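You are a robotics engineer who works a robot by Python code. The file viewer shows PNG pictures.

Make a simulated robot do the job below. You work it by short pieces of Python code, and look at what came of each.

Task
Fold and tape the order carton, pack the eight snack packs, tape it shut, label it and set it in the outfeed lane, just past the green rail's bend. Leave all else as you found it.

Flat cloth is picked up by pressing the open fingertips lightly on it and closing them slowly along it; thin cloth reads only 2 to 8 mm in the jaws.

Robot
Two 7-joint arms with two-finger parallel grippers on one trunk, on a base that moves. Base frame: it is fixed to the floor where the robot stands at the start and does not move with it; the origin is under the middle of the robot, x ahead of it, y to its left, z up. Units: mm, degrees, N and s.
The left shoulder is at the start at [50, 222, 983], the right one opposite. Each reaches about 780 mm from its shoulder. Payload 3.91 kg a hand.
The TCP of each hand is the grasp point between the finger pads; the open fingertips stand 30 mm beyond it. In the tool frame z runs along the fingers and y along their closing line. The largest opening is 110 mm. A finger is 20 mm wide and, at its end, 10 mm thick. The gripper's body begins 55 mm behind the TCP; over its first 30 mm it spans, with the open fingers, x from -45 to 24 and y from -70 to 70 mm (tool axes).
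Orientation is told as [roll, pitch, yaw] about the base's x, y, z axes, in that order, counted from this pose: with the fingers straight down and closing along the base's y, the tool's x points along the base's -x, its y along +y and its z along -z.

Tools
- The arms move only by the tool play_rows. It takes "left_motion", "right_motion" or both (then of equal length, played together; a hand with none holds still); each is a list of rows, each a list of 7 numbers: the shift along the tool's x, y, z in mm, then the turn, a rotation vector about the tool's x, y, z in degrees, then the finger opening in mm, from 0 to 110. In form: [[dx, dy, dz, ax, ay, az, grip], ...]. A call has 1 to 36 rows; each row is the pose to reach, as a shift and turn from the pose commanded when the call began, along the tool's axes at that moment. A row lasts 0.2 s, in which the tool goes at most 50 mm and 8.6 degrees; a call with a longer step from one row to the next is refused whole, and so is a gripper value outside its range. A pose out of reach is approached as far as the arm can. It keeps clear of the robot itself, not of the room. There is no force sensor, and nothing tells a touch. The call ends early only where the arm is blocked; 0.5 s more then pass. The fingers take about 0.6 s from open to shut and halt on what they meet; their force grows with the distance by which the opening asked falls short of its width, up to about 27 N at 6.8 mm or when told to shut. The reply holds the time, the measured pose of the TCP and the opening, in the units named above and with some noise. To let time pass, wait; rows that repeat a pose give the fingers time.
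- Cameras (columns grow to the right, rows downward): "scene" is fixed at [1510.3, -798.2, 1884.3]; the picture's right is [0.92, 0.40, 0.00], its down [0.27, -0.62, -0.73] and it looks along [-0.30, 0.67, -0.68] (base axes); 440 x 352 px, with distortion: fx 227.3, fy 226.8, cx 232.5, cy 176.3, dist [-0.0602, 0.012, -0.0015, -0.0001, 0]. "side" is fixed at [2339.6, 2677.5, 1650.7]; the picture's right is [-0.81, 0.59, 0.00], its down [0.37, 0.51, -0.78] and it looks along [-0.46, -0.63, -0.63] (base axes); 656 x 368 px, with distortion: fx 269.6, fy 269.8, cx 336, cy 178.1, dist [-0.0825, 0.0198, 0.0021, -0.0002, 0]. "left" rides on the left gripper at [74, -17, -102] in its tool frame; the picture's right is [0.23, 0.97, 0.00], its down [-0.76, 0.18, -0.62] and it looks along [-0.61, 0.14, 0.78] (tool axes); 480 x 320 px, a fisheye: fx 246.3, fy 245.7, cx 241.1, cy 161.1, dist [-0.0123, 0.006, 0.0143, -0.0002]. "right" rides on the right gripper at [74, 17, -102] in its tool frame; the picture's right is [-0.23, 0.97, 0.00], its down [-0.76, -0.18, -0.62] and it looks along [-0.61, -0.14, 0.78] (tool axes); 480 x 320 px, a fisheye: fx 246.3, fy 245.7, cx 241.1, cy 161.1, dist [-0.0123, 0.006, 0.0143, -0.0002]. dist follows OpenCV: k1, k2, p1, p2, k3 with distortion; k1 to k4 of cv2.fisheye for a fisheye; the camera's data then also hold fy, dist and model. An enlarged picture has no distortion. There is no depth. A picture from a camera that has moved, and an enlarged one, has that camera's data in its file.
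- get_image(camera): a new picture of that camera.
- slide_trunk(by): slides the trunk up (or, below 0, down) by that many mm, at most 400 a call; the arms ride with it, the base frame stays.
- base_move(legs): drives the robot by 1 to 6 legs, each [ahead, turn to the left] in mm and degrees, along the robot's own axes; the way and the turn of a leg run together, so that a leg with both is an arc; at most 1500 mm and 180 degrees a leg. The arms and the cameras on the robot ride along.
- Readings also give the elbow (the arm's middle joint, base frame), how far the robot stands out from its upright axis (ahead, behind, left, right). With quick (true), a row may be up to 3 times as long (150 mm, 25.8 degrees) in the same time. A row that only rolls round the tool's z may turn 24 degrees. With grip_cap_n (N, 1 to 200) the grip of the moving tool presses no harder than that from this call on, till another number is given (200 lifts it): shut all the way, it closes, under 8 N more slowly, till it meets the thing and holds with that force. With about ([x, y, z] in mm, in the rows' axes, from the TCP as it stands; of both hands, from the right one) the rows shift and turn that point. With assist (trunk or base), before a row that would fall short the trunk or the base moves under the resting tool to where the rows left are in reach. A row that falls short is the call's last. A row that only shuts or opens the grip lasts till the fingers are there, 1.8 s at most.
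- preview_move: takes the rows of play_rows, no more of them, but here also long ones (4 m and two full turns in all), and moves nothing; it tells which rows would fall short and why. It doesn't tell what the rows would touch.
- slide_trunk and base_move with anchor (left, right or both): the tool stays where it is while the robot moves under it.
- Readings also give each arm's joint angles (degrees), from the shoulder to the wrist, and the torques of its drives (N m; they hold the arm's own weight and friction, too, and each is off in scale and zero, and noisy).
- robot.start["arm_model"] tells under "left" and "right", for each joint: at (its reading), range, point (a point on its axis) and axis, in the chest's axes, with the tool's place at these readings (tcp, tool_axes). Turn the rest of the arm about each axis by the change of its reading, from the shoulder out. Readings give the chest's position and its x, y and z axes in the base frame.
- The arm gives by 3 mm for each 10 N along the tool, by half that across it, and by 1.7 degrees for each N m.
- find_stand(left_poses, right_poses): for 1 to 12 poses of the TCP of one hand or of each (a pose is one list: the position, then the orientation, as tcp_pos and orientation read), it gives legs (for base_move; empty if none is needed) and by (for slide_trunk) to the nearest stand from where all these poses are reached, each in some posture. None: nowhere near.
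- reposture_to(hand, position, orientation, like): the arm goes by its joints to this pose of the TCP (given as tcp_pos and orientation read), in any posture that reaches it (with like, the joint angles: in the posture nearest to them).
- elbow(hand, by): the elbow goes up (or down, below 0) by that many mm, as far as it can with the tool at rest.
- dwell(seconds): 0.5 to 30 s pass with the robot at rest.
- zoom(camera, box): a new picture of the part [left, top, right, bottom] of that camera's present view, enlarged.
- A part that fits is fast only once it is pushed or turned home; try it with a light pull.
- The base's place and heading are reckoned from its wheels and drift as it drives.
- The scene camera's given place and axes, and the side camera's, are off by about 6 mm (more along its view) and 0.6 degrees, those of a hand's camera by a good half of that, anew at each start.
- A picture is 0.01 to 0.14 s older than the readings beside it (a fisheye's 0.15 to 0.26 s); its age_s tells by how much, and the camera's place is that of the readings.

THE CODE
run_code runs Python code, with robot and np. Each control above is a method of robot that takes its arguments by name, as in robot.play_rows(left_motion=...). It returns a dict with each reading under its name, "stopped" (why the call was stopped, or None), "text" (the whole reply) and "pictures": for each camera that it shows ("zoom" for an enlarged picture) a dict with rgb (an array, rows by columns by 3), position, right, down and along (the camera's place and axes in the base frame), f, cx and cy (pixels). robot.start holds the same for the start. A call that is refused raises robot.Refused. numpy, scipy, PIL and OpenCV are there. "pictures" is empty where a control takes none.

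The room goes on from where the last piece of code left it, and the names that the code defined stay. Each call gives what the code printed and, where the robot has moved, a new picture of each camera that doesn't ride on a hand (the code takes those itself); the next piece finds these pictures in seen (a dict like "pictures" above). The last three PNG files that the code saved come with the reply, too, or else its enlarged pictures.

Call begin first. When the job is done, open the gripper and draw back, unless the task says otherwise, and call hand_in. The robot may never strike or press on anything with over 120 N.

Request:
begin()

```text
The code runs in /workdir/runs/start0.
t: 0.0
left_tcp_pos: [526.9, 78.3, 919.9]
left_orientation: [0.0, 0.0, 0.0]
left_width: 110.1
left_joint angles: [89.7, 12.1, -61.9, 65.4, 77.3, -115.2, 50.4]
left_joint torques: [15.47, -0.73, 5.37, 0.81, -0.17, 0.12, 0.17]
left_elbow: [342.3, 268.8, 992.3]
right_tcp_pos: [334.4, -224.7, 932.4]
right_orientation: [0.0, 0.0, 0.1]
right_width: 110.0
right_joint angles: [90.3, 56.9, -59.8, 122.7, -72.2, 115.2, -110.2]
right_joint torques: [8.8, 0.6, 5.1, -1.27, 0.01, 0.01, -0.06]
right_elbow: [229.9, -462.2, 991.4]
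trunk travel left (down, up): [-225.0, 257.0]
robot x, y, heading: [2.0, -0.4, -0.0]
stands out: [575.0, 293.0, 342.0, 531.0]
chest position: [-0.2, 0.6, 983.1]
chest axes: [[1.0, 0.0, 0.0], [0.0, 1.0, 0.0], [0.0, 0.0, 1.0]]
at 0 s; pictures: scene, side
```

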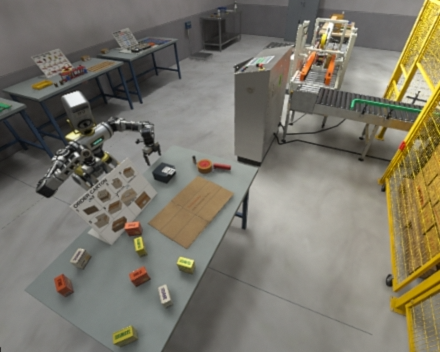

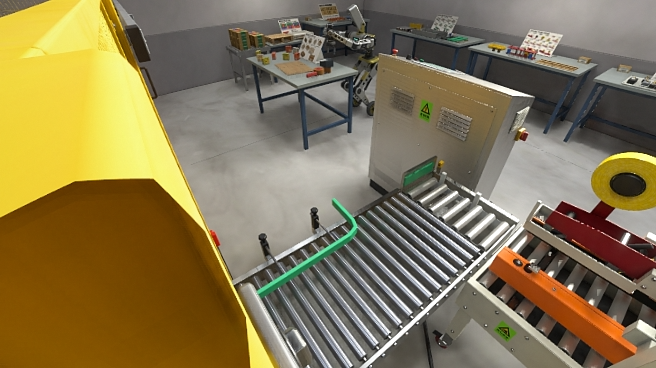

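```python
from PIL import Image
import json
def save(p,name,scale=1):
    im=Image.fromarray(p['rgb'])
    if scale!=1: im=im.resize((int(im.width*scale),int(im.height*scale)),Image.LANCZOS)
    im.save(name)
print(robot.start.keys())
print(robot.start['arm_model'])
r=robot.zoom(camera='scene',box=[60,150,170,250]); print(r['text']); print({k:(v if k!='rgb' else v.shape) for k,v in r['pictures']['zoom'].items()})
save(r['pictures']['zoom'],'a.png')
r=robot.zoom(camera='scene',box=[135,140,255,260]); save(r['pictures']['zoom'],'b.png')
r=robot.zoom(camera='scene',box=[20,200,220,352]); save(r['pictures']['zoom'],'c.png')
```

```text
dict_keys(['stopped', 'text', 't', 'left_tcp_pos', 'left_orientation', 'left_width', 'left_joint angles', 'left_joint torques', 'left_elbow', 'right_tcp_pos', 'right_orientation', 'right_width', 'right_joint angles', 'right_joint torques', 'right_elbow', 'trunk travel left (down, up)', 'robot x, y, heading', 'stands out', 'chest position', 'chest axes', 'pictures', 'arm_model'])
{'left': {'at': [89.73, 12.14, -61.94, 65.4, 77.28, -115.17, 50.36], 'range': [[-66.0, 170.0], [-23.0, 147.0], [-147.0, 147.0], [2.0, 144.0], [-164.0, 164.0], [-115.0, 115.0], [-172.0, 172.0]], 'point': [[50.0, 157.8, 0.0], [50.0, 222.2, 0.0], [137.3, 241.0, -0.4], [344.7, 267.6, 8.0], [414.2, 214.3, 43.2], [527.3, 77.9, 126.4], [527.3, 77.9, 71.4]], 'axis': [[0.0, -1.0, 0.0], [0.0046, 0.0, 1.0], [-0.9776, -0.2103, 0.0045], [0.0948, -0.4598, -0.8829], [-0.5777, 0.6969, -0.425], [-0.7699, -0.6381, 0.0003], [0.0004, -0.0001, 1.0]], 'slides': [False, False, False, False, False, False, False], 'tcp': [527.2, 77.9, -63.6], 'tool_axes': [[-1.0, -0.0001, 0.0004], [-0.0001, 1.0, 0.0001], [-0.0004, 0.0001, -1.0]]}, 'right': {'at': [90.34, 56.9, -59.81, 122.66, -72.24, 115.16,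 -110.21], 'range': [[-66.0, 170.0], [-23.0, 147.0], [-147.0, 147.0], [2.0, 144.0], [-164.0, 164.0], [-115.0, 115.0], [-172.0, 172.0]], 'point': [[50.0, -157.8, 0.0], [50.0, -222.2, 0.0], [98.8, -297.0, 0.3], [226.9, -462.1, 11.1], [272.7, -392.8, 55.8], [333.9, -226.5, 139.1], [333.9, -226.5, 84.1]], 'axis': [[0.0, -1.0, 0.0], [0.0059, 0.0, -1.0], [0.5461, -0.8377, 0.0032], [-0.4263, -0.2746, 0.8619], [0.3124, 0.8495, 0.4252], [-0.9385, 0.3452, -0.0002], [0.0002, -0.0001, -1.0]], 'slides': [False, False, False, False, False, False, False], 'tcp': [333.9, -226.5, -50.9], 'tool_axes': [[-1.0, -0.0002, -0.0002], [-0.0002, 1.0, -0.0001], [0.0002, -0.0001, -1.0]]}}
3.37 times; it has an f, cx and cy of its own
{'position': array([1510.3, -798.2, 1884.3]), 'right': array([0.9151, 0.4033, 0.    ]), 'down': array([ 0.274 , -0.6216, -0.7339]), 'along': array([-0.296 ,  0.6715, -0.6793]), 'f': 765.6, 'cx': 627.9, 'cy': 90.8, 'age_s': 0.111, 'rgb': (351, 440, 3)}
at 0 s; pictures: a.png, b.png, c.png
```

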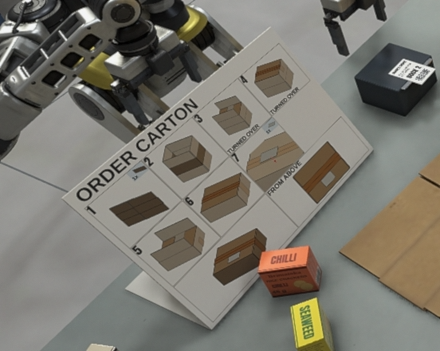

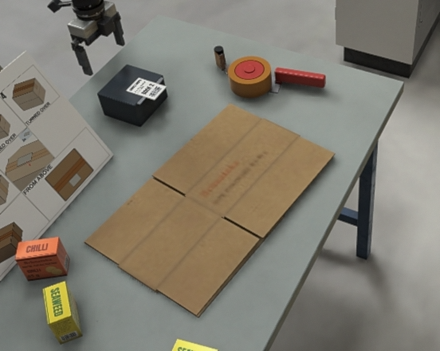

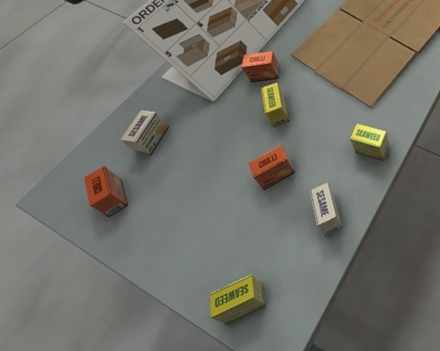

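```python
def Z(cam,box,name,scale=2):
    r=robot.zoom(camera=cam,box=box); p=r['pictures']['zoom']; save(p,name,scale); return p
Z('scene',[72,170,132,225],'a.png')
Z('scene',[105,155,165,210],'b.png')
Z('scene',[90,185,160,245],'c.png')
```

```text
at 0 s; pictures: a.png, b.png, c.png
```

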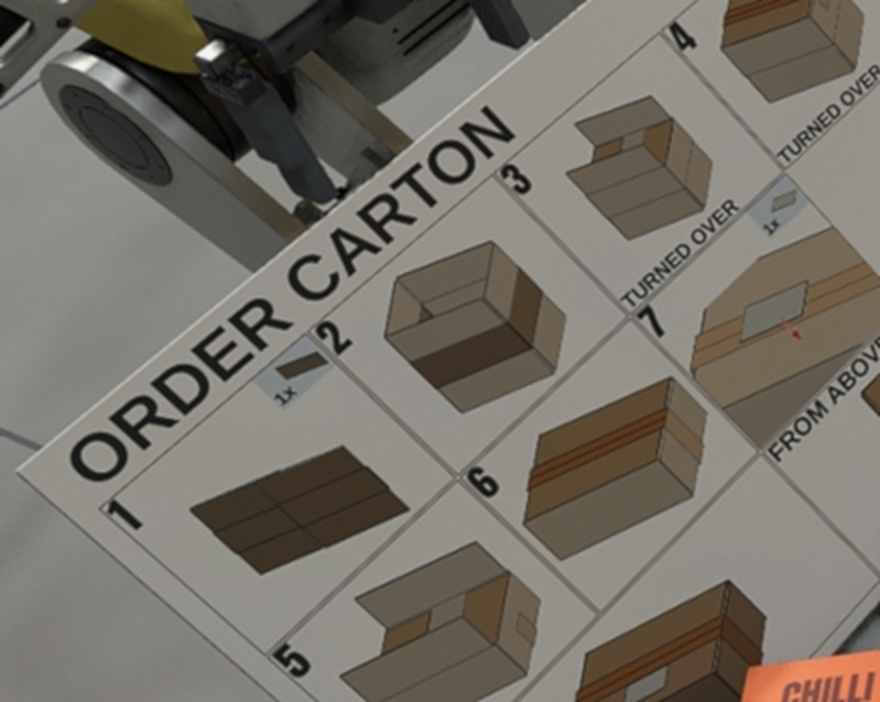

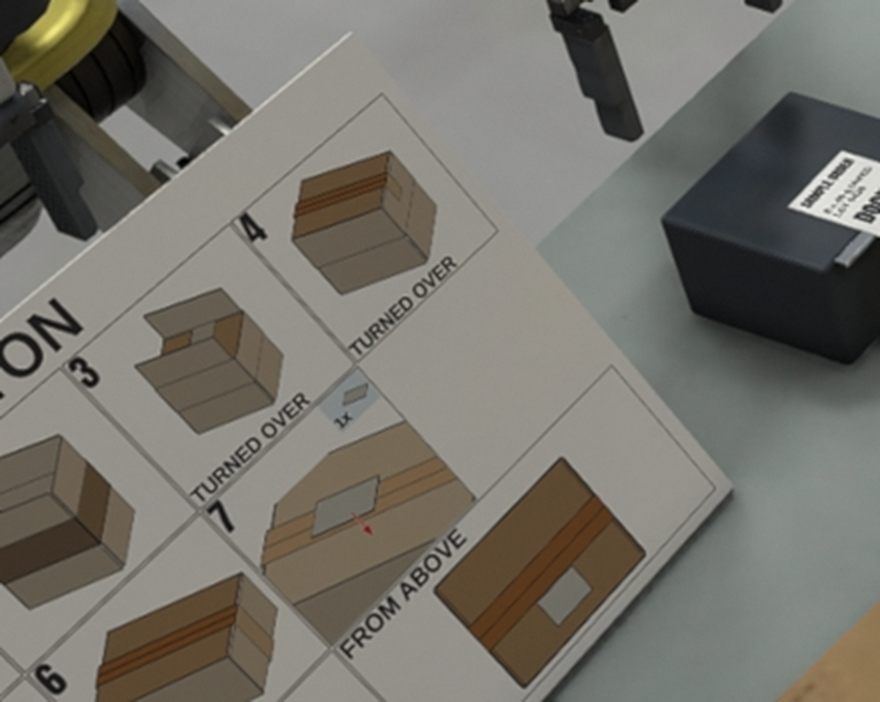

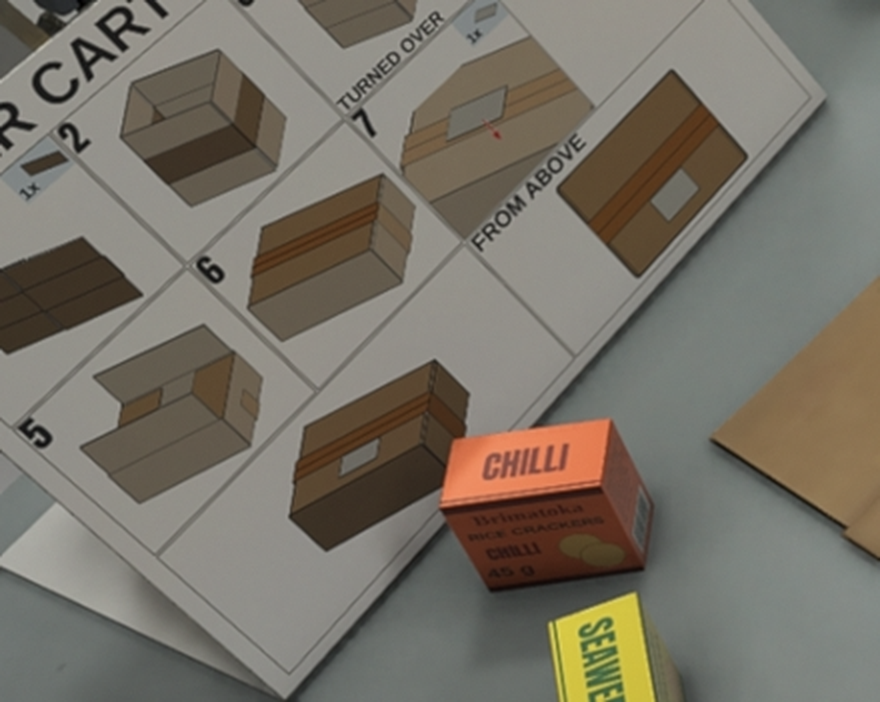

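```python
Z('scene',[185,145,245,190],'a.png')
for c,n in (('left','b.png'),('right','c.png')):
    r=robot.get_image(camera=c); save(r['pictures'][c],n,2)
```

```text
at 0 s; pictures: a.png, b.png, c.png
```

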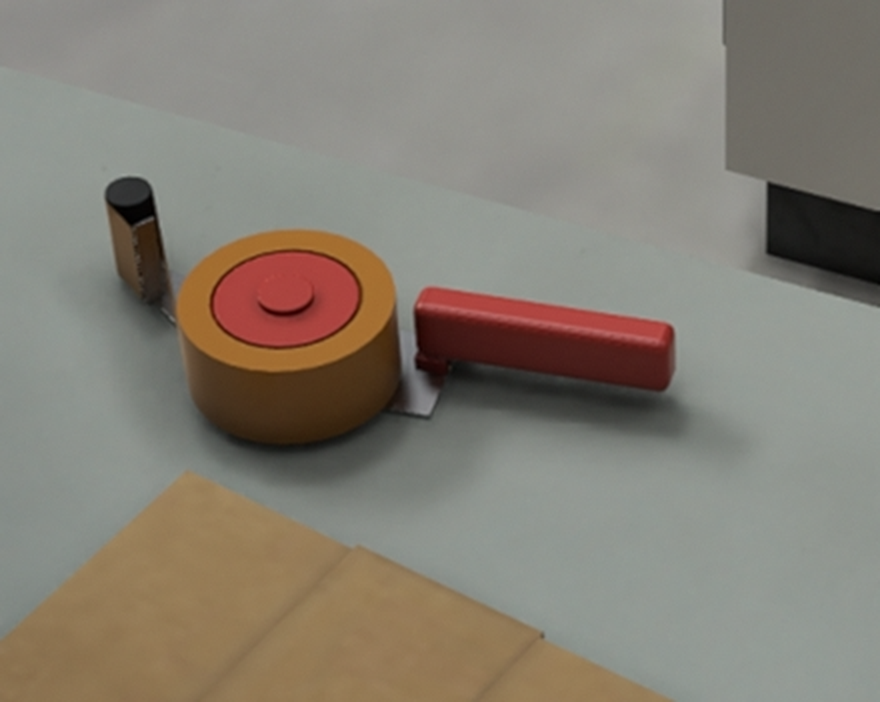

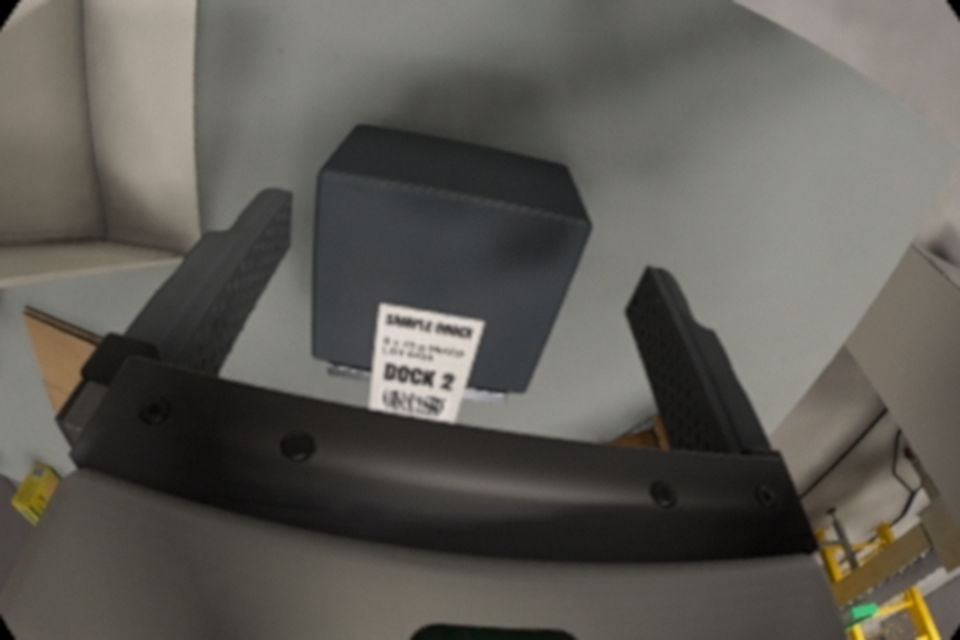

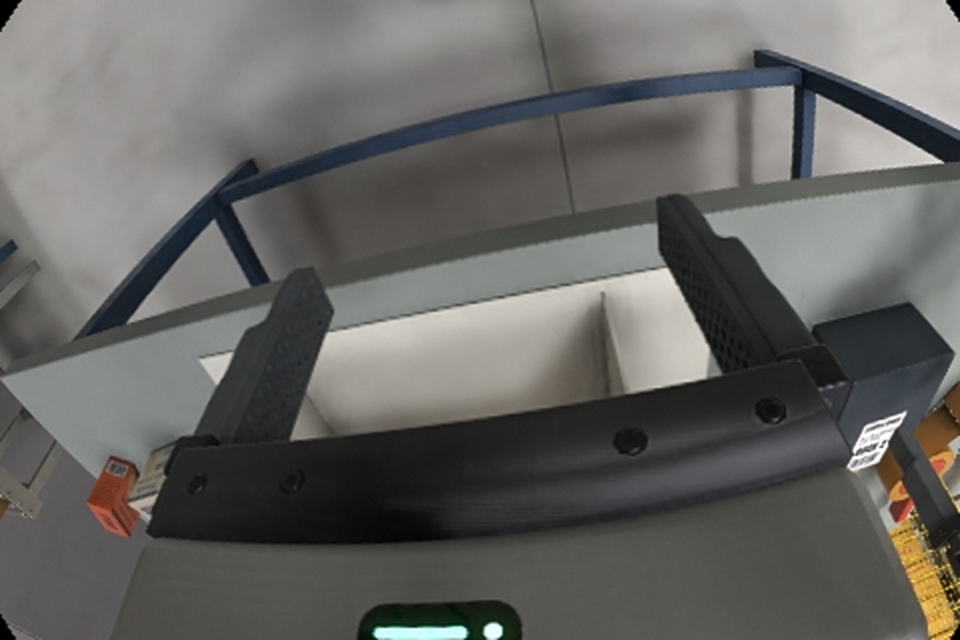

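```python
import cv2, time
from scipy.spatial.transform import Rotation as Rot
def ray(p,u,v):
    f=p['f']; fy=p.get('fy',f); cx=p['cx']; cy=p['cy']
    if 'dist' in p and p['dist'] is not None:
        K=np.array([[f,0,cx],[0,fy,cy],[0,0,1.]]); d=np.array(p['dist'],float)
        pt=np.array([[[u,v]]],float)
        if 'fish' in str(p.get('model','')):
            xd=(u-cx)/f; yd=(v-cy)/fy; td=np.hypot(xd,yd); th=td
            for _ in range(20):
                g=th*(1+d[0]*th**2+d[1]*th**4+d[2]*th**6+d[3]*th**8)-td
                th-=g/(1+3*d[0]*th**2+5*d[1]*th**4+7*d[2]*th**6+9*d[3]*th**8)
            s=np.sin(th)/max(td,1e-9); c=np.array([xd*s,yd*s,np.cos(th)])
        else:
            x,y=cv2.undistortPoints(pt,K,d)[0,0]; c=np.array([x,y,1])
    else: c=np.array([(u-cx)/f,(v-cy)/fy,1])
    w=c[0]*np.array(p['right'])+c[1]*np.array(p['down'])+c[2]*np.array(p['along'])
    return np.array(p['position'],float),w/np.linalg.norm(w)
def proj(p,P):
    P=np.atleast_2d(np.array(P,float))-np.array(p['position'])
    c=np.stack([P@np.array(p['right']),P@np.array(p['down']),P@np.array(p['along'])],1)
    f=p['f']; fy=p.get('fy',f); cx=p['cx']; cy=p['cy']
    if 'dist' in p and p['dist'] is not None:
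        d=np.array(p['dist'],float)
        if 'fish' in str(p.get('model','')):
            r=np.hypot(c[:,0],c[:,1]); th=np.arctan2(r,c[:,2]); td=th*(1+d[0]*th**2+d[1]*th**4+d[2]*th**6+d[3]*th**8)
            return np.stack([cx+f*td*c[:,0]/r,cy+fy*td*c[:,1]/r],1)
        K=np.array([[f,0,cx],[0,fy,cy],[0,0,1.]])
        return cv2.projectPoints(c,np.zeros(3),np.zeros(3),K,d)[0][:,0]
    return np.stack([cx+f*c[:,0]/c[:,2],cy+fy*c[:,1]/c[:,2]],1)
def onz(p,u,v,z,s=1):
    o,d=ray(p,(u+.5)/s-.5,(v+.5)/s-.5); return o+d*(z-o[2])/d[2]
def onplane(p,u,v,P0,n,s=1):
    o,d=ray(p,(u+.5)/s-.5,(v+.5)/s-.5); n=np.array(n,float); return o+d*((np.array(P0)-o)@n)/(d@n)
def tri(*obs):
    A=np.zeros((3,3)); b=np.zeros(3); rs=[]
    for ob in obs:
        p,u,v=ob[:3]; s=ob[3] if len(ob)>3 else 1
        o,d=ray(p,(u+.5)/s-.5,(v+.5)/s-.5); M=np.eye(3)-np.outer(d,d); A+=M; b+=M@o; rs.append((o,M))
    X=np.linalg.solve(A,b); return X.round(1),[round(float(np.linalg.norm(M@(X-o))),1) for o,M in rs]
np.set_printoptions(suppress=True,precision=1,linewidth=150)
S0=robot.start['pictures']
print({k:(v if k!='rgb' else v.shape) for k,v in S0['scene'].items()})
r=robot.get_image(camera='left'); L0=r['pictures']['left'];print({k:(v if k!='rgb' else v.shape) for k,v in L0.items()})
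pa=Z('side',[240,20,380,110],'a.png',1.5)
pb=Z('scene',[135,140,265,244],'b.png',2)
pc=Z('scene',[270,40,440,176],'c.png',2)
```

```text
{'position': array([1510.3, -798.2, 1884.3]), 'right': array([0.9, 0.4, 0. ]), 'down': array([ 0.3, -0.6, -0.7]), 'along': array([-0.3,  0.7, -0.7]), 'f': 227.3, 'cx': 232.5, 'cy': 176.3, 'fy': 226.8, 'dist': array([-0.1,  0. , -0. , -0. ,  0. ]), 'model': 'radial', 'age_s': 0.111, 'rgb': (352, 440, 3)}
{'position': array([ 453.3,   62.9, 1020.9]), 'right': array([-0.2,  1. , -0. ]), 'down': array([0.8, 0.2, 0.6]), 'along': array([ 0.6,  0.1, -0.8]), 'f': 246.3, 'cx': 241.1, 'cy': 161.1, 'fy': 245.7, 'dist': array([-0.,  0.,  0., -0.]), 'model': 'fisheye', 'age_s': 0.191, 'rgb': (320, 480, 3)}
at 0 s; pictures: a.png, b.png, c.png
```

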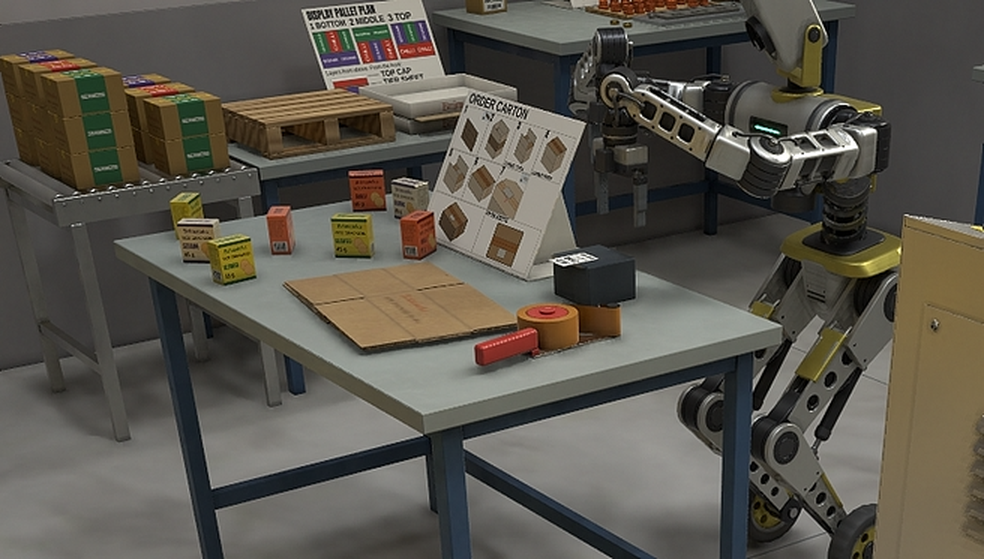

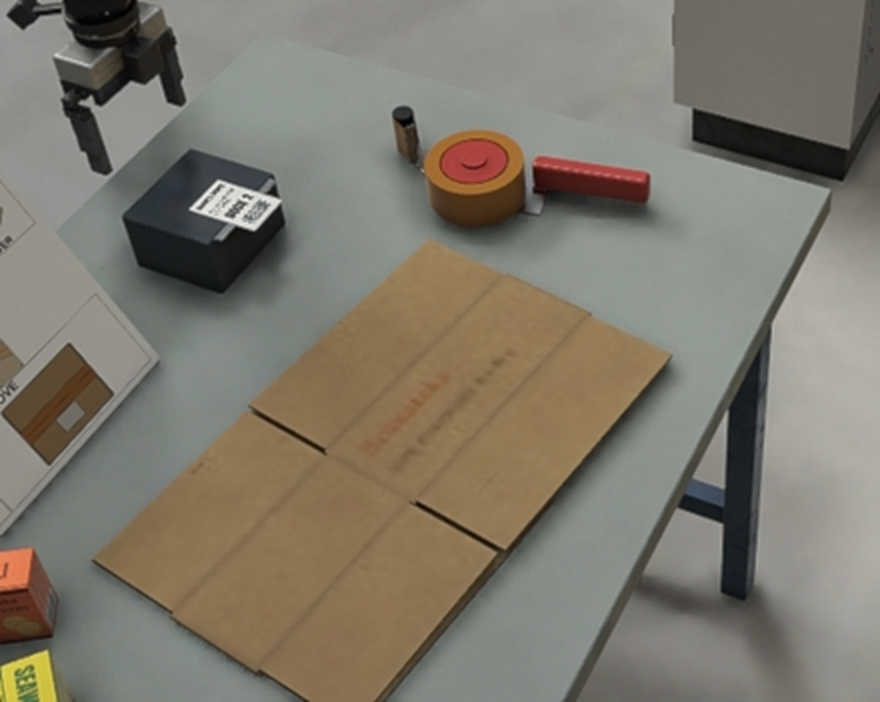

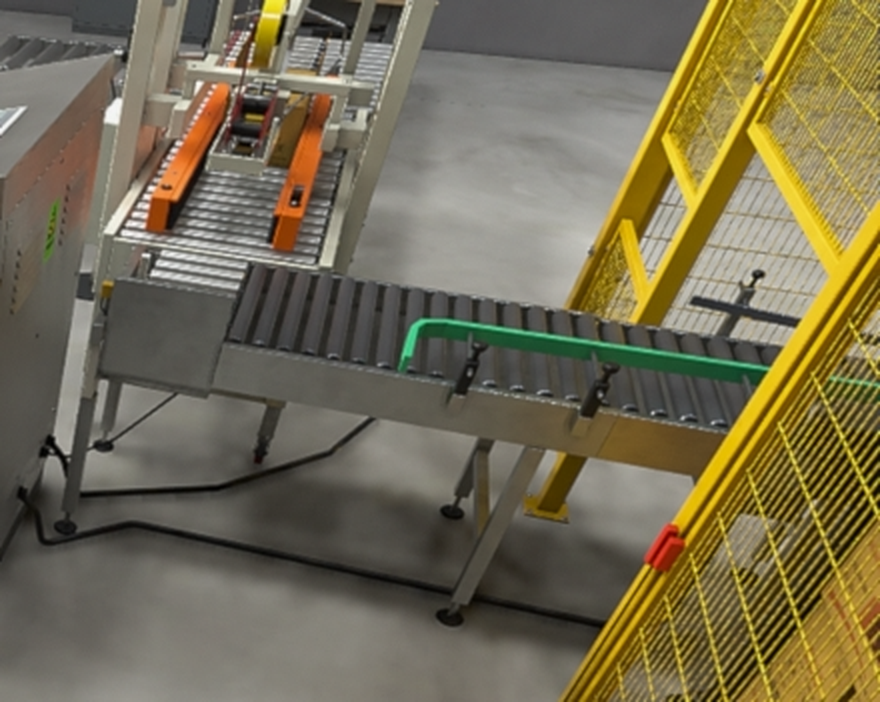

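```python
print('table corner front-left',tri((pa,424,417,1.5),(pb,831,190,2)))
print('table corner back-left',tri((pa,781,326,1.5),(pb,262,35,2)))
print('carton c1',tri((pa,364,348,1.5),(pb,672,356,2)))
print('printer',tri((pa,635,260,1.5),(pb,192,149,2)))
print('handle',tri((pa,478,348,1.5),(pb,648,175,2)))
for z in (770,):
    for nm,uv in dict(c_bl=(431,241),c_fl=(672,356),c_br=(93,561),slotb=(251,408),slotb2=(326,454),slotf2=(414,502),slotf=(497,550),h1=(503,273),h2=(591,313),h3=(172,616),h4=(259,671)).items():
        print(nm,onz(pb,*uv,z,2))
sc=S0['scene']
for uv in [(26,290),(259,167),(171,146)]: print(onz(sc,*uv,765))
pd=Z('side',[200,160,440,368],'a.png',1.5)
pe=Z('side',[300,55,340,85],'b.png',1.5)
pf=Z('scene',[30,225,210,352],'c.png',2)
```

```text
table corner front-left (array([1168.4,  466.8,  762.3]), [5.6, 5.6])
table corner back-left (array([413.6, 446.1, 768.6]), [11.6, 11.6])
carton c1 (array([1107.2,  149.2,  774.8]), [2.9, 2.9])
printer (array([534.9, 160.1, 837.5]), [9.7, 9.7])
handle (array([993.6, 352.5, 810. ]), [8.7, 8.7])
c_bl [793.8 205.9 770. ]
c_fl [1102.5  155.2  770. ]
c_br [ 731.2 -279.2  770. ]
slotb [754.7 -73.5 770. ]
slotb2 [853.2 -92.7 770. ]
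slotf2 [ 958.4 -108.   770. ]
slotf [1053.5 -124.3  770. ]
h1 [889.5 193.1 770. ]
h2 [1001.4  177.   770. ]
h3 [ 830.5 -297.3  770. ]
h4 [ 929.9 -311.7  770. ]
[ 432.5 -848.8  765. ]
[1164.7  484.6  765. ]
[389.6 445.1 765. ]
at 0 s; pictures: a.png, b.png, c.png
```

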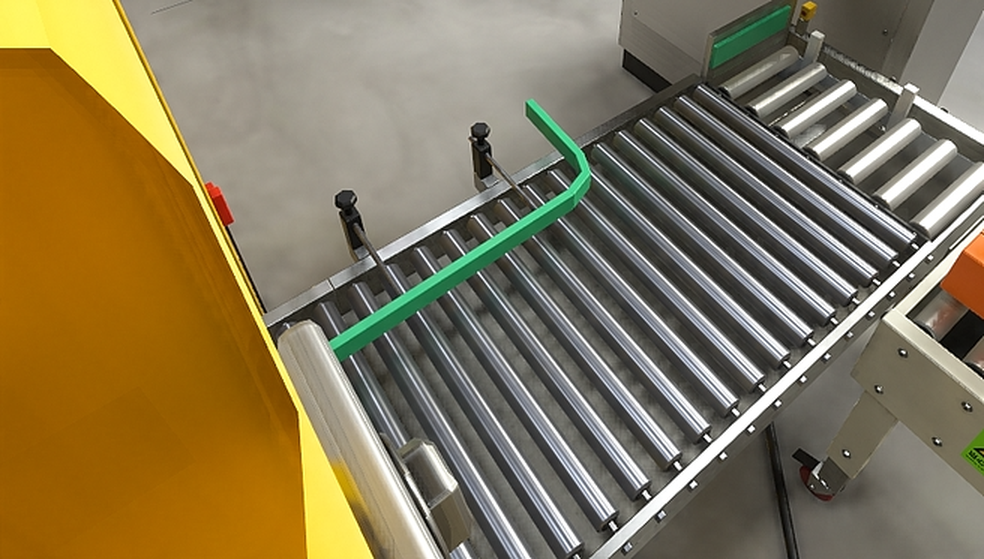

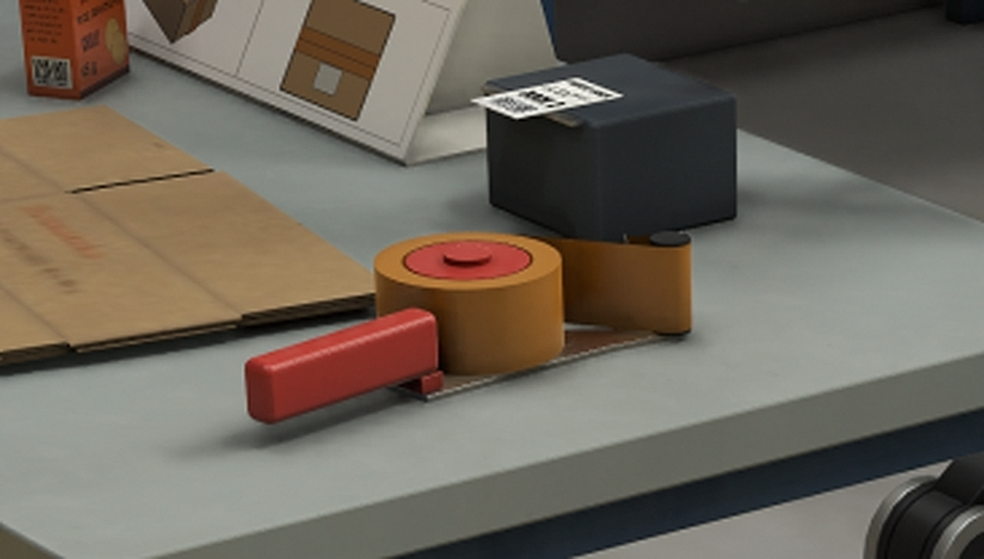

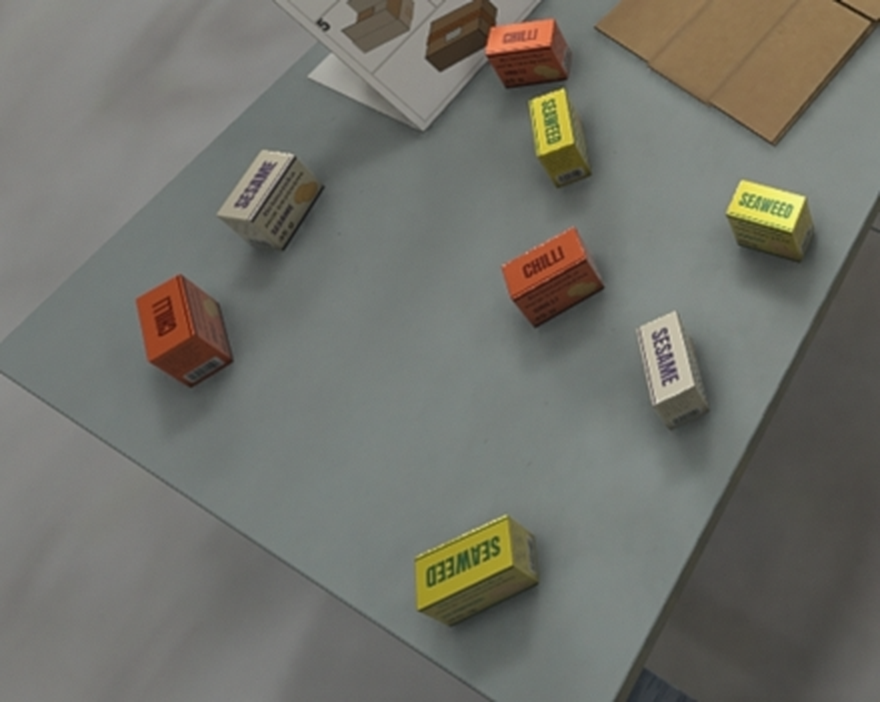

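```python
R0=np.diag([-1.,1,-1])
def o2R(o): return Rot.from_euler('xyz',o,degrees=True).as_matrix()@R0
def R2o(R): return Rot.from_matrix(R@R0.T).as_euler('xyz',degrees=True)
def Rzy(z,y):
    z=np.array(z,float); z/=np.linalg.norm(z); y=np.array(y,float); y=y-z*(y@z); y/=np.linalg.norm(y); return np.stack([np.cross(y,z),y,z],1)
def Rzx(z,x):
    z=np.array(z,float); z/=np.linalg.norm(z); x=np.array(x,float); x=x-z*(x@z); x/=np.linalg.norm(x); return np.stack([x,np.cross(z,x),z],1)
def rot(ax,deg):
    ax=np.array(ax,float); return Rot.from_rotvec(ax/np.linalg.norm(ax)*np.radians(deg)).as_matrix()
last=robot.start
CMD={}; G={'left':110.,'right':110.}
def meas(h,r=None):
    r=r or last; return np.array(r[h+'_tcp_pos'],float),o2R(r[h+'_orientation'])
def sync(hs=('left','right')):
    for h in hs: CMD[h]=meas(h)
sync()
def upd(r):
    global last
    if 'left_tcp_pos' in r: last=r
    return r
def st():
    r=last
    for h in ('left','right'):
        print(h,np.array(r[h+'_tcp_pos']),np.array(r[h+'_orientation']),'w',r[h+'_width'],'q',np.array(r[h+'_joint angles']),'elb',np.array(r[h+'_elbow']))
    print('t',r['t'],'base',r['robot x, y, heading'],'chest',r['chest position'],'trunk',r['trunk travel left (down, up)'],'out',r['stands out'])
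def asR(o):
    o=np.array(o,float); return o if o.shape==(3,3) else o2R(o)
def interp(P0,Ra,P1,Rb,n):
    rv=Rot.from_matrix(Ra.T@Rb).as_rotvec()
    return [(P0+(P1-P0)*k/n,Ra@Rot.from_rotvec(rv*k/n).as_matrix()) for k in range(1,n+1)]
def nsteps(P0,Ra,P1,Rb,v,w):
    return max(1,int(np.ceil(np.linalg.norm(P1-P0)/v-1e-6)),int(np.ceil(np.degrees(Rot.from_matrix(Ra.T@Rb).magnitude())/w-1e-6)))
def torows(h,seq):
    P0,Ra=CMD[h]
    return [[*map(float,Ra.T@(P-P0)),*map(float,np.degrees(Rot.from_matrix(Ra.T@R).as_rotvec())),float(g)] for P,R,g in seq]
def play(seqs,**kw):
    # seqs: hand -> list of (P,R,g)
    n=len(next(iter(seqs.values())))
    for i in range(0,n,36):
        a={h+'_motion':torows(h,s[i:i+36]) for h,s in seqs.items()}
        r=upd(robot.play_rows(**a,**kw))
        for h,s in seqs.items():
            P,R,g=s[i:i+36][-1]; CMD[h]=(P.copy(),R.copy()); G[h]=g
        if r['stopped']:
            print('STOPPED:',r['stopped']); sync(seqs.keys()); return False
        for h in seqs:
            e=np.linalg.norm(meas(h)[0]-CMD[h][0])
            if e>6: print('note: %s off by'%h,meas(h)[0]-CMD[h][0])
    return True
def build(ways,v=40,w=8):
    # ways: list of dict hand->(P,R,g) (None keeps)
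    hs=sorted({h for wy in ways for h in wy}); cur={h:(CMD[h][0],CMD[h][1],G[h]) for h in hs}; seqs={h:[] for h in hs}
    for wy in ways:
        tg={}
        for h in hs:
            t=list(wy.get(h,()))+[None]*3
            tg[h]=(cur[h][0] if t[0] is None else np.array(t[0],float),cur[h][1] if t[1] is None else asR(t[1]),cur[h][2] if t[2] is None else t[2])
        n=max(nsteps(cur[h][0],cur[h][1],tg[h][0],tg[h][1],v,w) for h in hs)
        for h in hs:
            seqs[h]+=[(P,R,tg[h][2]) for P,R in interp(cur[h][0],cur[h][1],tg[h][0],tg[h][1],n)]
        cur=tg
    return seqs
def mv(h,P=None,R=None,g=None,v=40,w=8,**kw): return play(build([{h:(P,R,g)}],v,w),**kw)
def path(h,pts,v=40,w=8,**kw): return play(build([{h:p} for p in pts],v,w),**kw)
def mv2(l,r,v=40,w=8,**kw): return play(build([{'left':l,'right':r}],v,w),**kw)
def rel(h,d,**kw): return mv(h,CMD[h][0]+np.array(d,float),**kw)
def grip(h,g,**kw):
    ok=play({h:[(CMD[h][0],CMD[h][1],g)]*2},**kw); print(h,'width',last[h+'_width']); return ok
def prev(h,pts):
    seq=[(np.array(p[0],float),asR(p[1]),G[h]) for p in pts]
    r=robot.preview_move(**{h+'_motion':torows(h,seq)}); print(r['text'][:900]); return r
def cam(c,name=None,s=2):
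    p=robot.get_image(camera=c)['pictures'][c]
    if name: save(p,name,s)
    return p
def trunk(by,**kw):
    r=upd(robot.slide_trunk(by=by,**kw)); sync(); 
    if r['stopped']: print('STOPPED',r['stopped'])
    return r
def drive(legs,**kw):
    r=upd(robot.base_move(legs=legs,**kw)); sync()
    if r['stopped']: print('STOPPED',r['stopped'])
    print(r['robot x, y, heading']); return r
trunk(150); st()
mv('left',[660,300,1020],[0,0,0]); st()
pl1=cam('left','a.png')
```

```text
left [ 526.6   78.3 1068.2] [0.  0.1 0. ] w 110.1 q [  89.6   12.1  -61.7   65.3   77.  -115.3   50.3] elb [ 345.8  264.6 1143.4]
right [ 334.4 -225.8 1082.7] [0.  0.  0.1] w 110.0 q [  90.    56.8  -59.4  122.7  -72.3  115.4 -110.1] elb [ 225.5 -460.2 1142.3]
t 2.4 base [2.0, -0.4, -0.0] chest [0.8, 0.1, 1133.2] trunk [-375.0, 107.0] out [576.0, 293.0, 341.0, 531.0]
note: left off by [-30.4 -46.2  12.4]
left [ 629.6  253.8 1032.4] [-0.1  0.   0. ] w 110.1 q [ 98.3   4.4 -80.    2.8  79.9 -98.9  -1.7] elb [ 345.5  225.9 1182.4]
right [ 334.3 -225.6 1082.9] [0.  0.  0.1] w 110.0 q [  89.4   56.8  -59.1  122.9  -72.6  115.3 -110.1] elb [ 226.5 -463.7 1145.7]
t 4.1 base [2.0, -0.4, -0.0] chest [-0.5, -0.5, 1134.6] trunk [-375.0, 107.0] out [674.0, 293.0, 323.0, 531.0]
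at 4 s; pictures: scene, side, a.png
```

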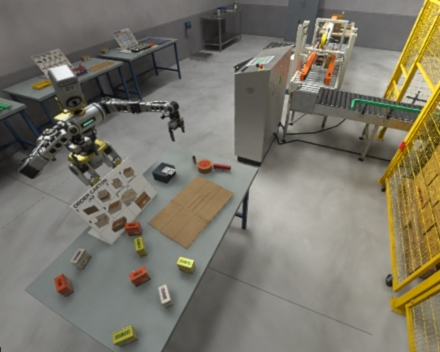

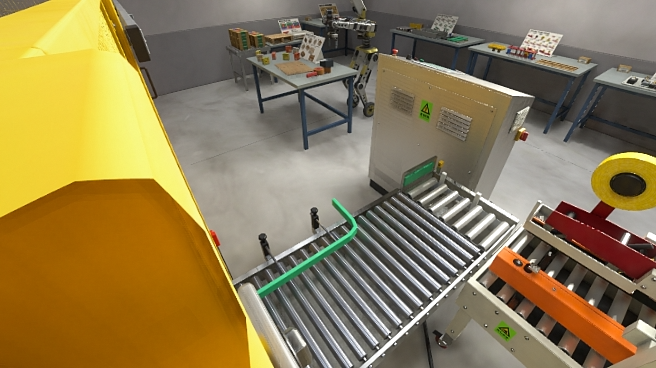

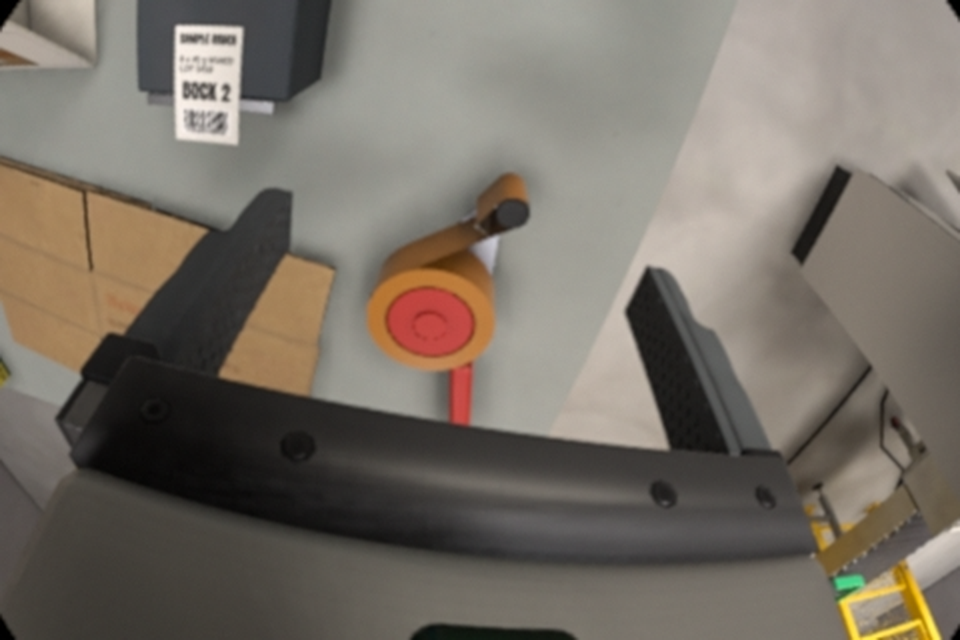

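```python
print(last['text']); sync()
pg1=Z('left',[175,75,285,195],'a.png',2)
pg2=Z('left',[222,82,278,132],'b.png',2)
pg3=Z('left',[60,0,160,80],'c.png',2)
```

```text
t: 4.1
left_tcp_pos: [629.6, 253.8, 1032.4]
left_orientation: [-0.1, 0.0, 0.0]
left_width: 110.1
left_joint angles: [98.3, 4.4, -80.0, 2.8, 79.9, -98.9, -1.7]
left_joint torques: [17.64, -1.07, 0.9, 0.8, -0.3, 0.15, 0.21]
left_elbow: [345.5, 225.9, 1182.4]
left hand out of reach, approached as far as the arm can: row 6 (row 6: joint 4 at its end (1 is at the shoulder); short by 19.0 mm and 0.0 degrees)
right_tcp_pos: [334.3, -225.6, 1082.9]
right_orientation: [0.0, 0.0, 0.1]
right_width: 110.0
right_joint angles: [89.4, 56.8, -59.1, 122.9, -72.6, 115.3, -110.1]
right_joint torques: [9.14, 0.97, 5.14, -1.31, 0.05, 0.05, -0.07]
right_elbow: [226.5, -463.7, 1145.7]
left joints allow a turn about the tool's z of: [170.0, -170.0]
trunk travel left (down, up): [-375.0, 107.0]
robot x, y, heading: [2.0, -0.4, -0.0]
stands out: [674.0, 293.0, 323.0, 531.0]
chest position: [-0.5, -0.5, 1134.6]
chest axes: [[1.0, 0.0, -0.0001], [0.0, 1.0, 0.0], [0.0001, 0.0, 1.0]]
at 4 s; pictures: a.png, b.png, c.png
```

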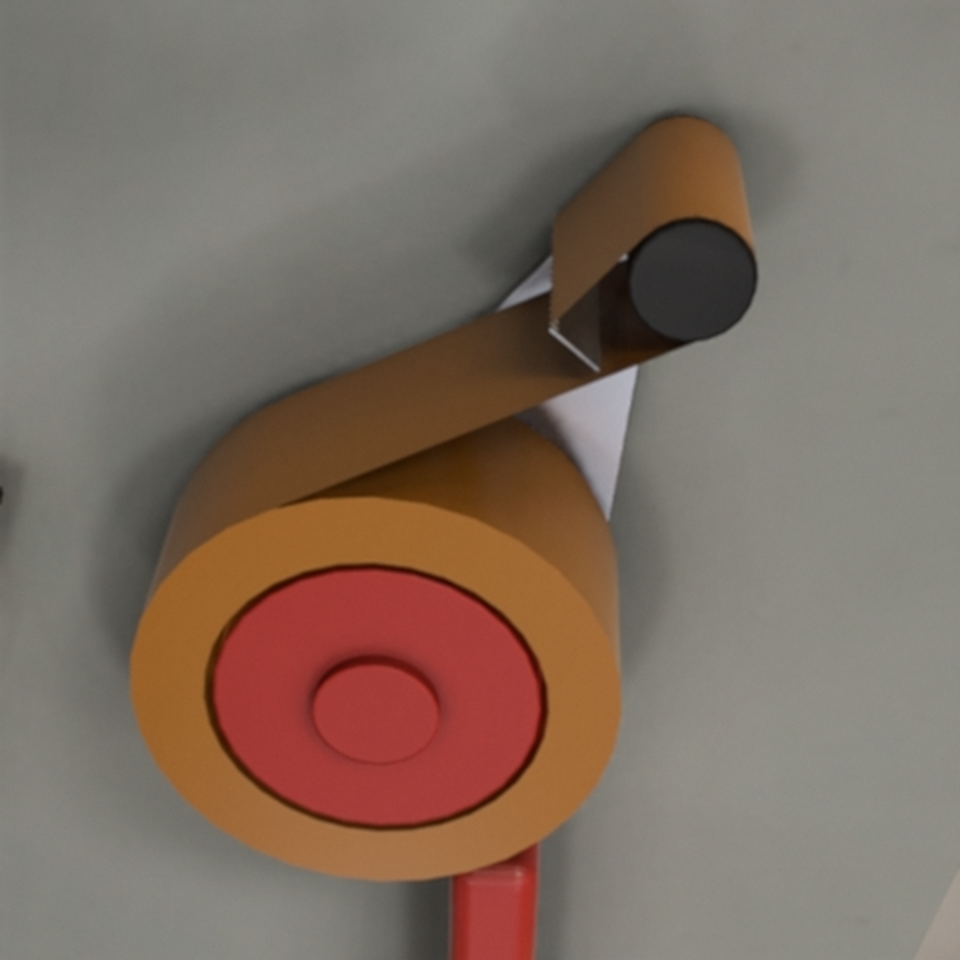

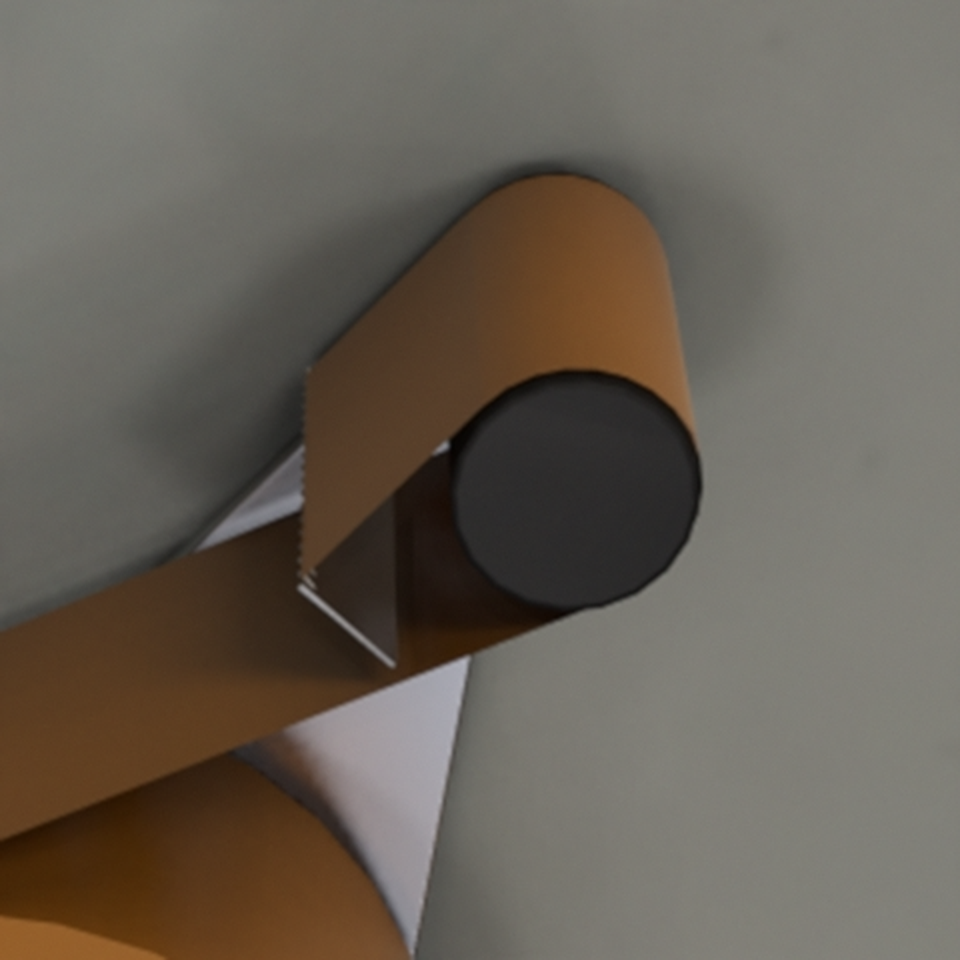

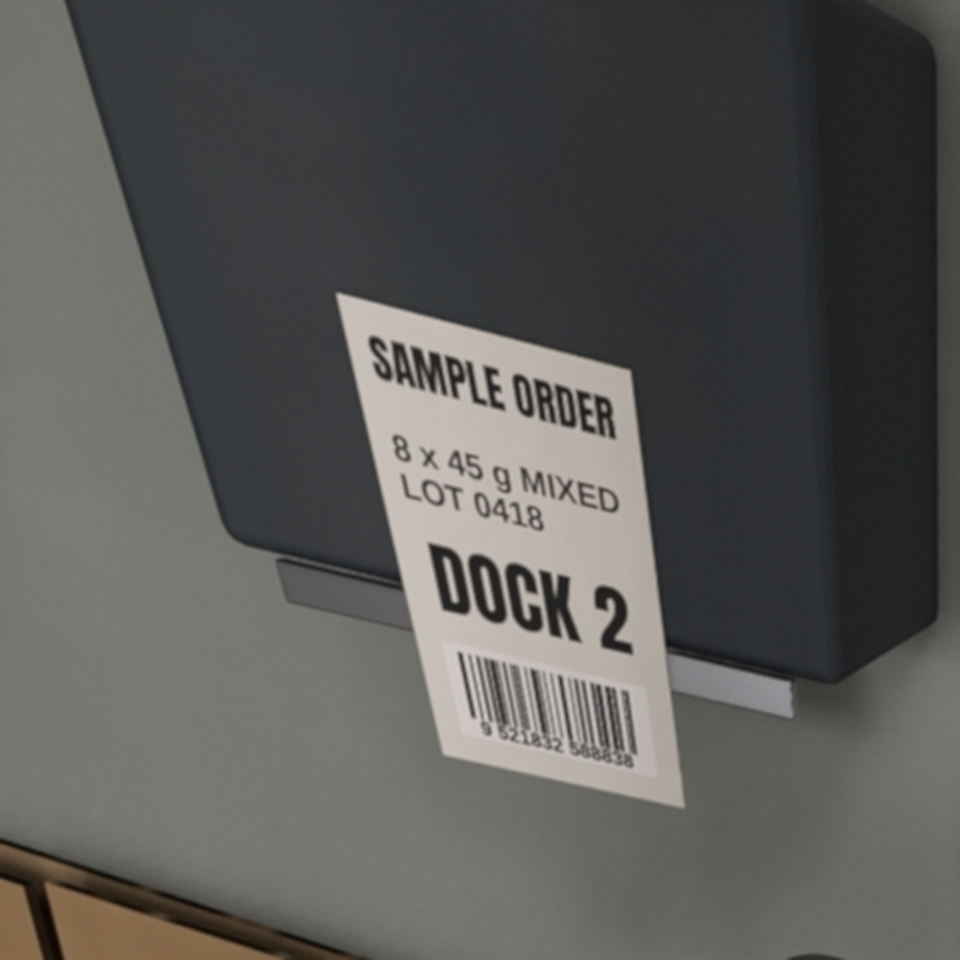

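```python
for nm,uv in dict(cabL=(238,161),cabR=(260,167),cabR2=(274,138),fence1=(384,189),fence2=(390,282),fence3=(393,310),fence4=(415,350),convleg=(361,158),convleg2=(287,143),tableleg=(243,229)).items():
    print(nm,onz(sc,*uv,0))
sd=S0['side']
for nm,uv in dict(cab=(370,185),tl=(306,149),tl2=(349,132),tl3=(262,112)).items():
    print(nm,onz(sd,*uv,0))
print('rail end',tri((pd,531,103,1.5),(pc,403,362,2)))
print('rail bend',tri((pd,585,180,1.5),(pc,420,322,2)))
print('knob1',tri((pd,481,129,1.5),(pc,480,346,2)))
print('knob2',tri((pd,346,197,1.5),(pc,609,369,2)))
print('roller corner',tri((pd,700,88,1.5),(pc,238,338,2)))
print('roller corner far',tri((pd,912,238,1.5),(pc,258,266,2)))
Z('side',[325,10,405,120],'a.png',1.5)
Z('scene',[10,50,170,190],'b.png',2)
# gun geometry seen from above
for nm,uv in dict(roller=(693,279),blade=(551,329),blade2=(598,369),roll=(378,696),handle=(497,868)).items():
    print(nm,onz(pg1,*uv,818,2))
```

```text
cabL [ 635.6 1365.6    0. ]
cabR [ 940.2 1366.6    0. ]
cabR2 [ 917.  2089.6    0. ]
fence1 [2413.9 1580.1    0. ]
fence2 [2416.   401.8    0. ]
fence3 [2428.2  173.     0. ]
fence4 [2559.7  -51.7    0. ]
convleg [2146.  2106.5    0. ]
convleg2 [1127.6 2039.7    0. ]
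tableleg [1090.3  409.4    0. ]
cab [ 934.4 1294.8   -0. ]
tl [1099.1  398.2    0. ]
tl2 [464.9 377.8   0. ]
tl3 [1101.7 -817.     0. ]
rail end (array([1782.2, 1900. ,  747.6]), [3.2, 3.2])
rail bend (array([1814.5, 2112.2,  757. ]), [11.6, 11.6])
knob1 (array([1922.8, 1943.8,  795.7]), [0.0, 0.0])
knob2 (array([2175.7, 1941. ,  793.1]), [4.8, 4.8])
roller corner (array([1419.9, 2012.9,  683.2]), [11.9, 11.9])
roller corner far (array([1407.1, 2484.3,  688.5]), [16.5, 16.5])
roller [697.3 293.4 818. ]
blade [713.2 270.1 818. ]
blade2 [719.3 280.7 818. ]
roll [807.4 252.9 818. ]
handle [851.8 288.5 818. ]
at 4 s; pictures: a.png, b.png
```

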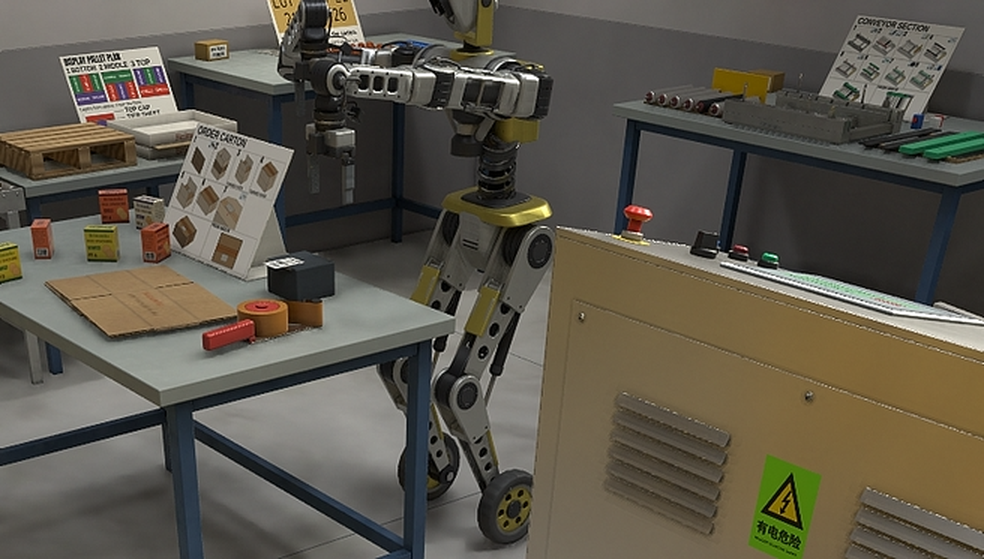

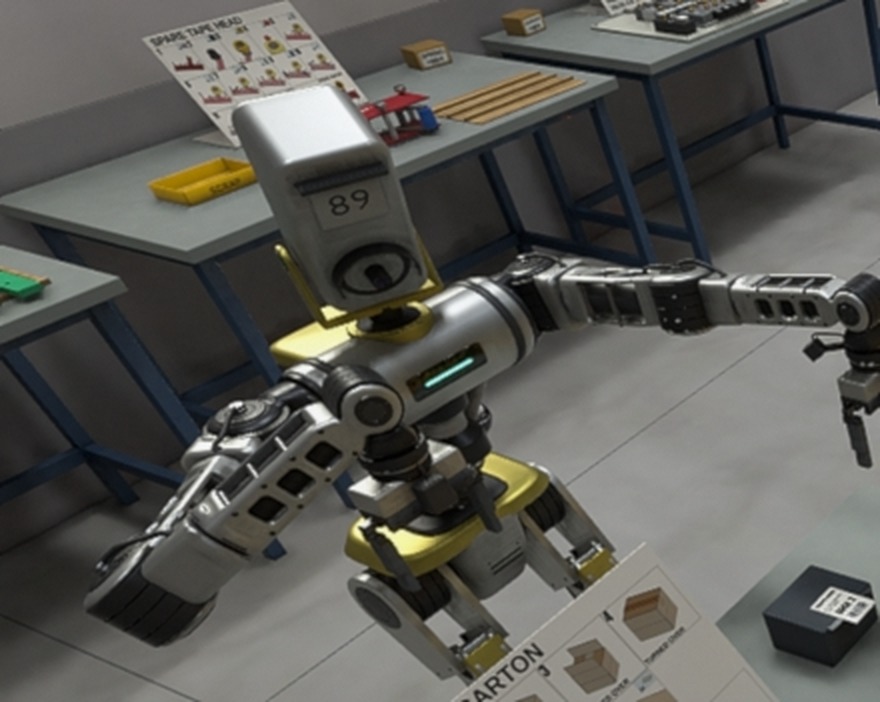

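```python
def play(seqs,**kw):
    n=len(next(iter(seqs.values())))
    for i in range(0,n,36):
        a={h+'_motion':torows(h,s[i:i+36]) for h,s in seqs.items()}
        r=upd(robot.play_rows(**a,**kw))
        for h,s in seqs.items():
            P,R,g=s[i:i+36][-1]; CMD[h]=(P.copy(),R.copy()); G[h]=g
        known=('t:','left_','right_','trunk travel','robot x','stands out','chest ','left joints allow','right joints allow')
        extra=[l for l in r['text'].split('\n') if l.strip() and not l.startswith(known)]
        if extra: print('MSG:',' | '.join(extra))
        if r['stopped'] or any('out of reach' in l or 'short' in l for l in extra):
            print('STOPPED:',r['stopped']); sync(seqs.keys()); return False
        for h in seqs:
            e=np.linalg.norm(meas(h)[0]-CMD[h][0])
            if e>4: print('note: %s off by'%h,meas(h)[0]-CMD[h][0])
    return True
mv('left',[500,130,1080],[0,0,0]); st()
drive([[-120,0],[0,90],[850,0],[0,-90]]); st()
```

```text
left [ 501.1  130.2 1076.7] [ 0.2 -0.1  0. ] w 110.1 q [ 103.7   27.3  -85.1   78.5   99.7 -103.2   53. ] elb [ 318.3  340.4 1200.2]
right [ 333.4 -225.7 1081.8] [0.  0.  0.1] w 110.0 q [  90.4   56.9  -59.7  122.6  -72.2  115.2 -110.2] elb [ 226.9 -460.8 1143. ]
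t 6.3 base [2.0, -0.4, -0.0] chest [-0.0, 0.8, 1131.7] trunk [-375.0, 107.0] out [548.0, 293.0, 406.0, 531.0]
[-103.6, 856.0, 0.9]
left [ 396.   987.4 1078.2] [ 0.2 -0.2  0.8] w 110.1 q [ 103.5   27.2  -85.    78.5   99.6 -103.3   53. ] elb [ 206.9 1193.9 1197.4]
right [ 234.6  627.4 1082. ] [ 0.  -0.1  0.7] w 110.0 q [  90.2   57.   -59.6  122.7  -72.2  115.2 -110.3] elb [ 126.2  390.5 1141.6]
t 19.2 base [-103.6, 856.0, 0.9] chest [-102.9, 851.4, 1132.4] trunk [-375.0, 108.0] out [548.0, 293.0, 406.0, 531.0]
at 19 s; pictures: scene, side
```

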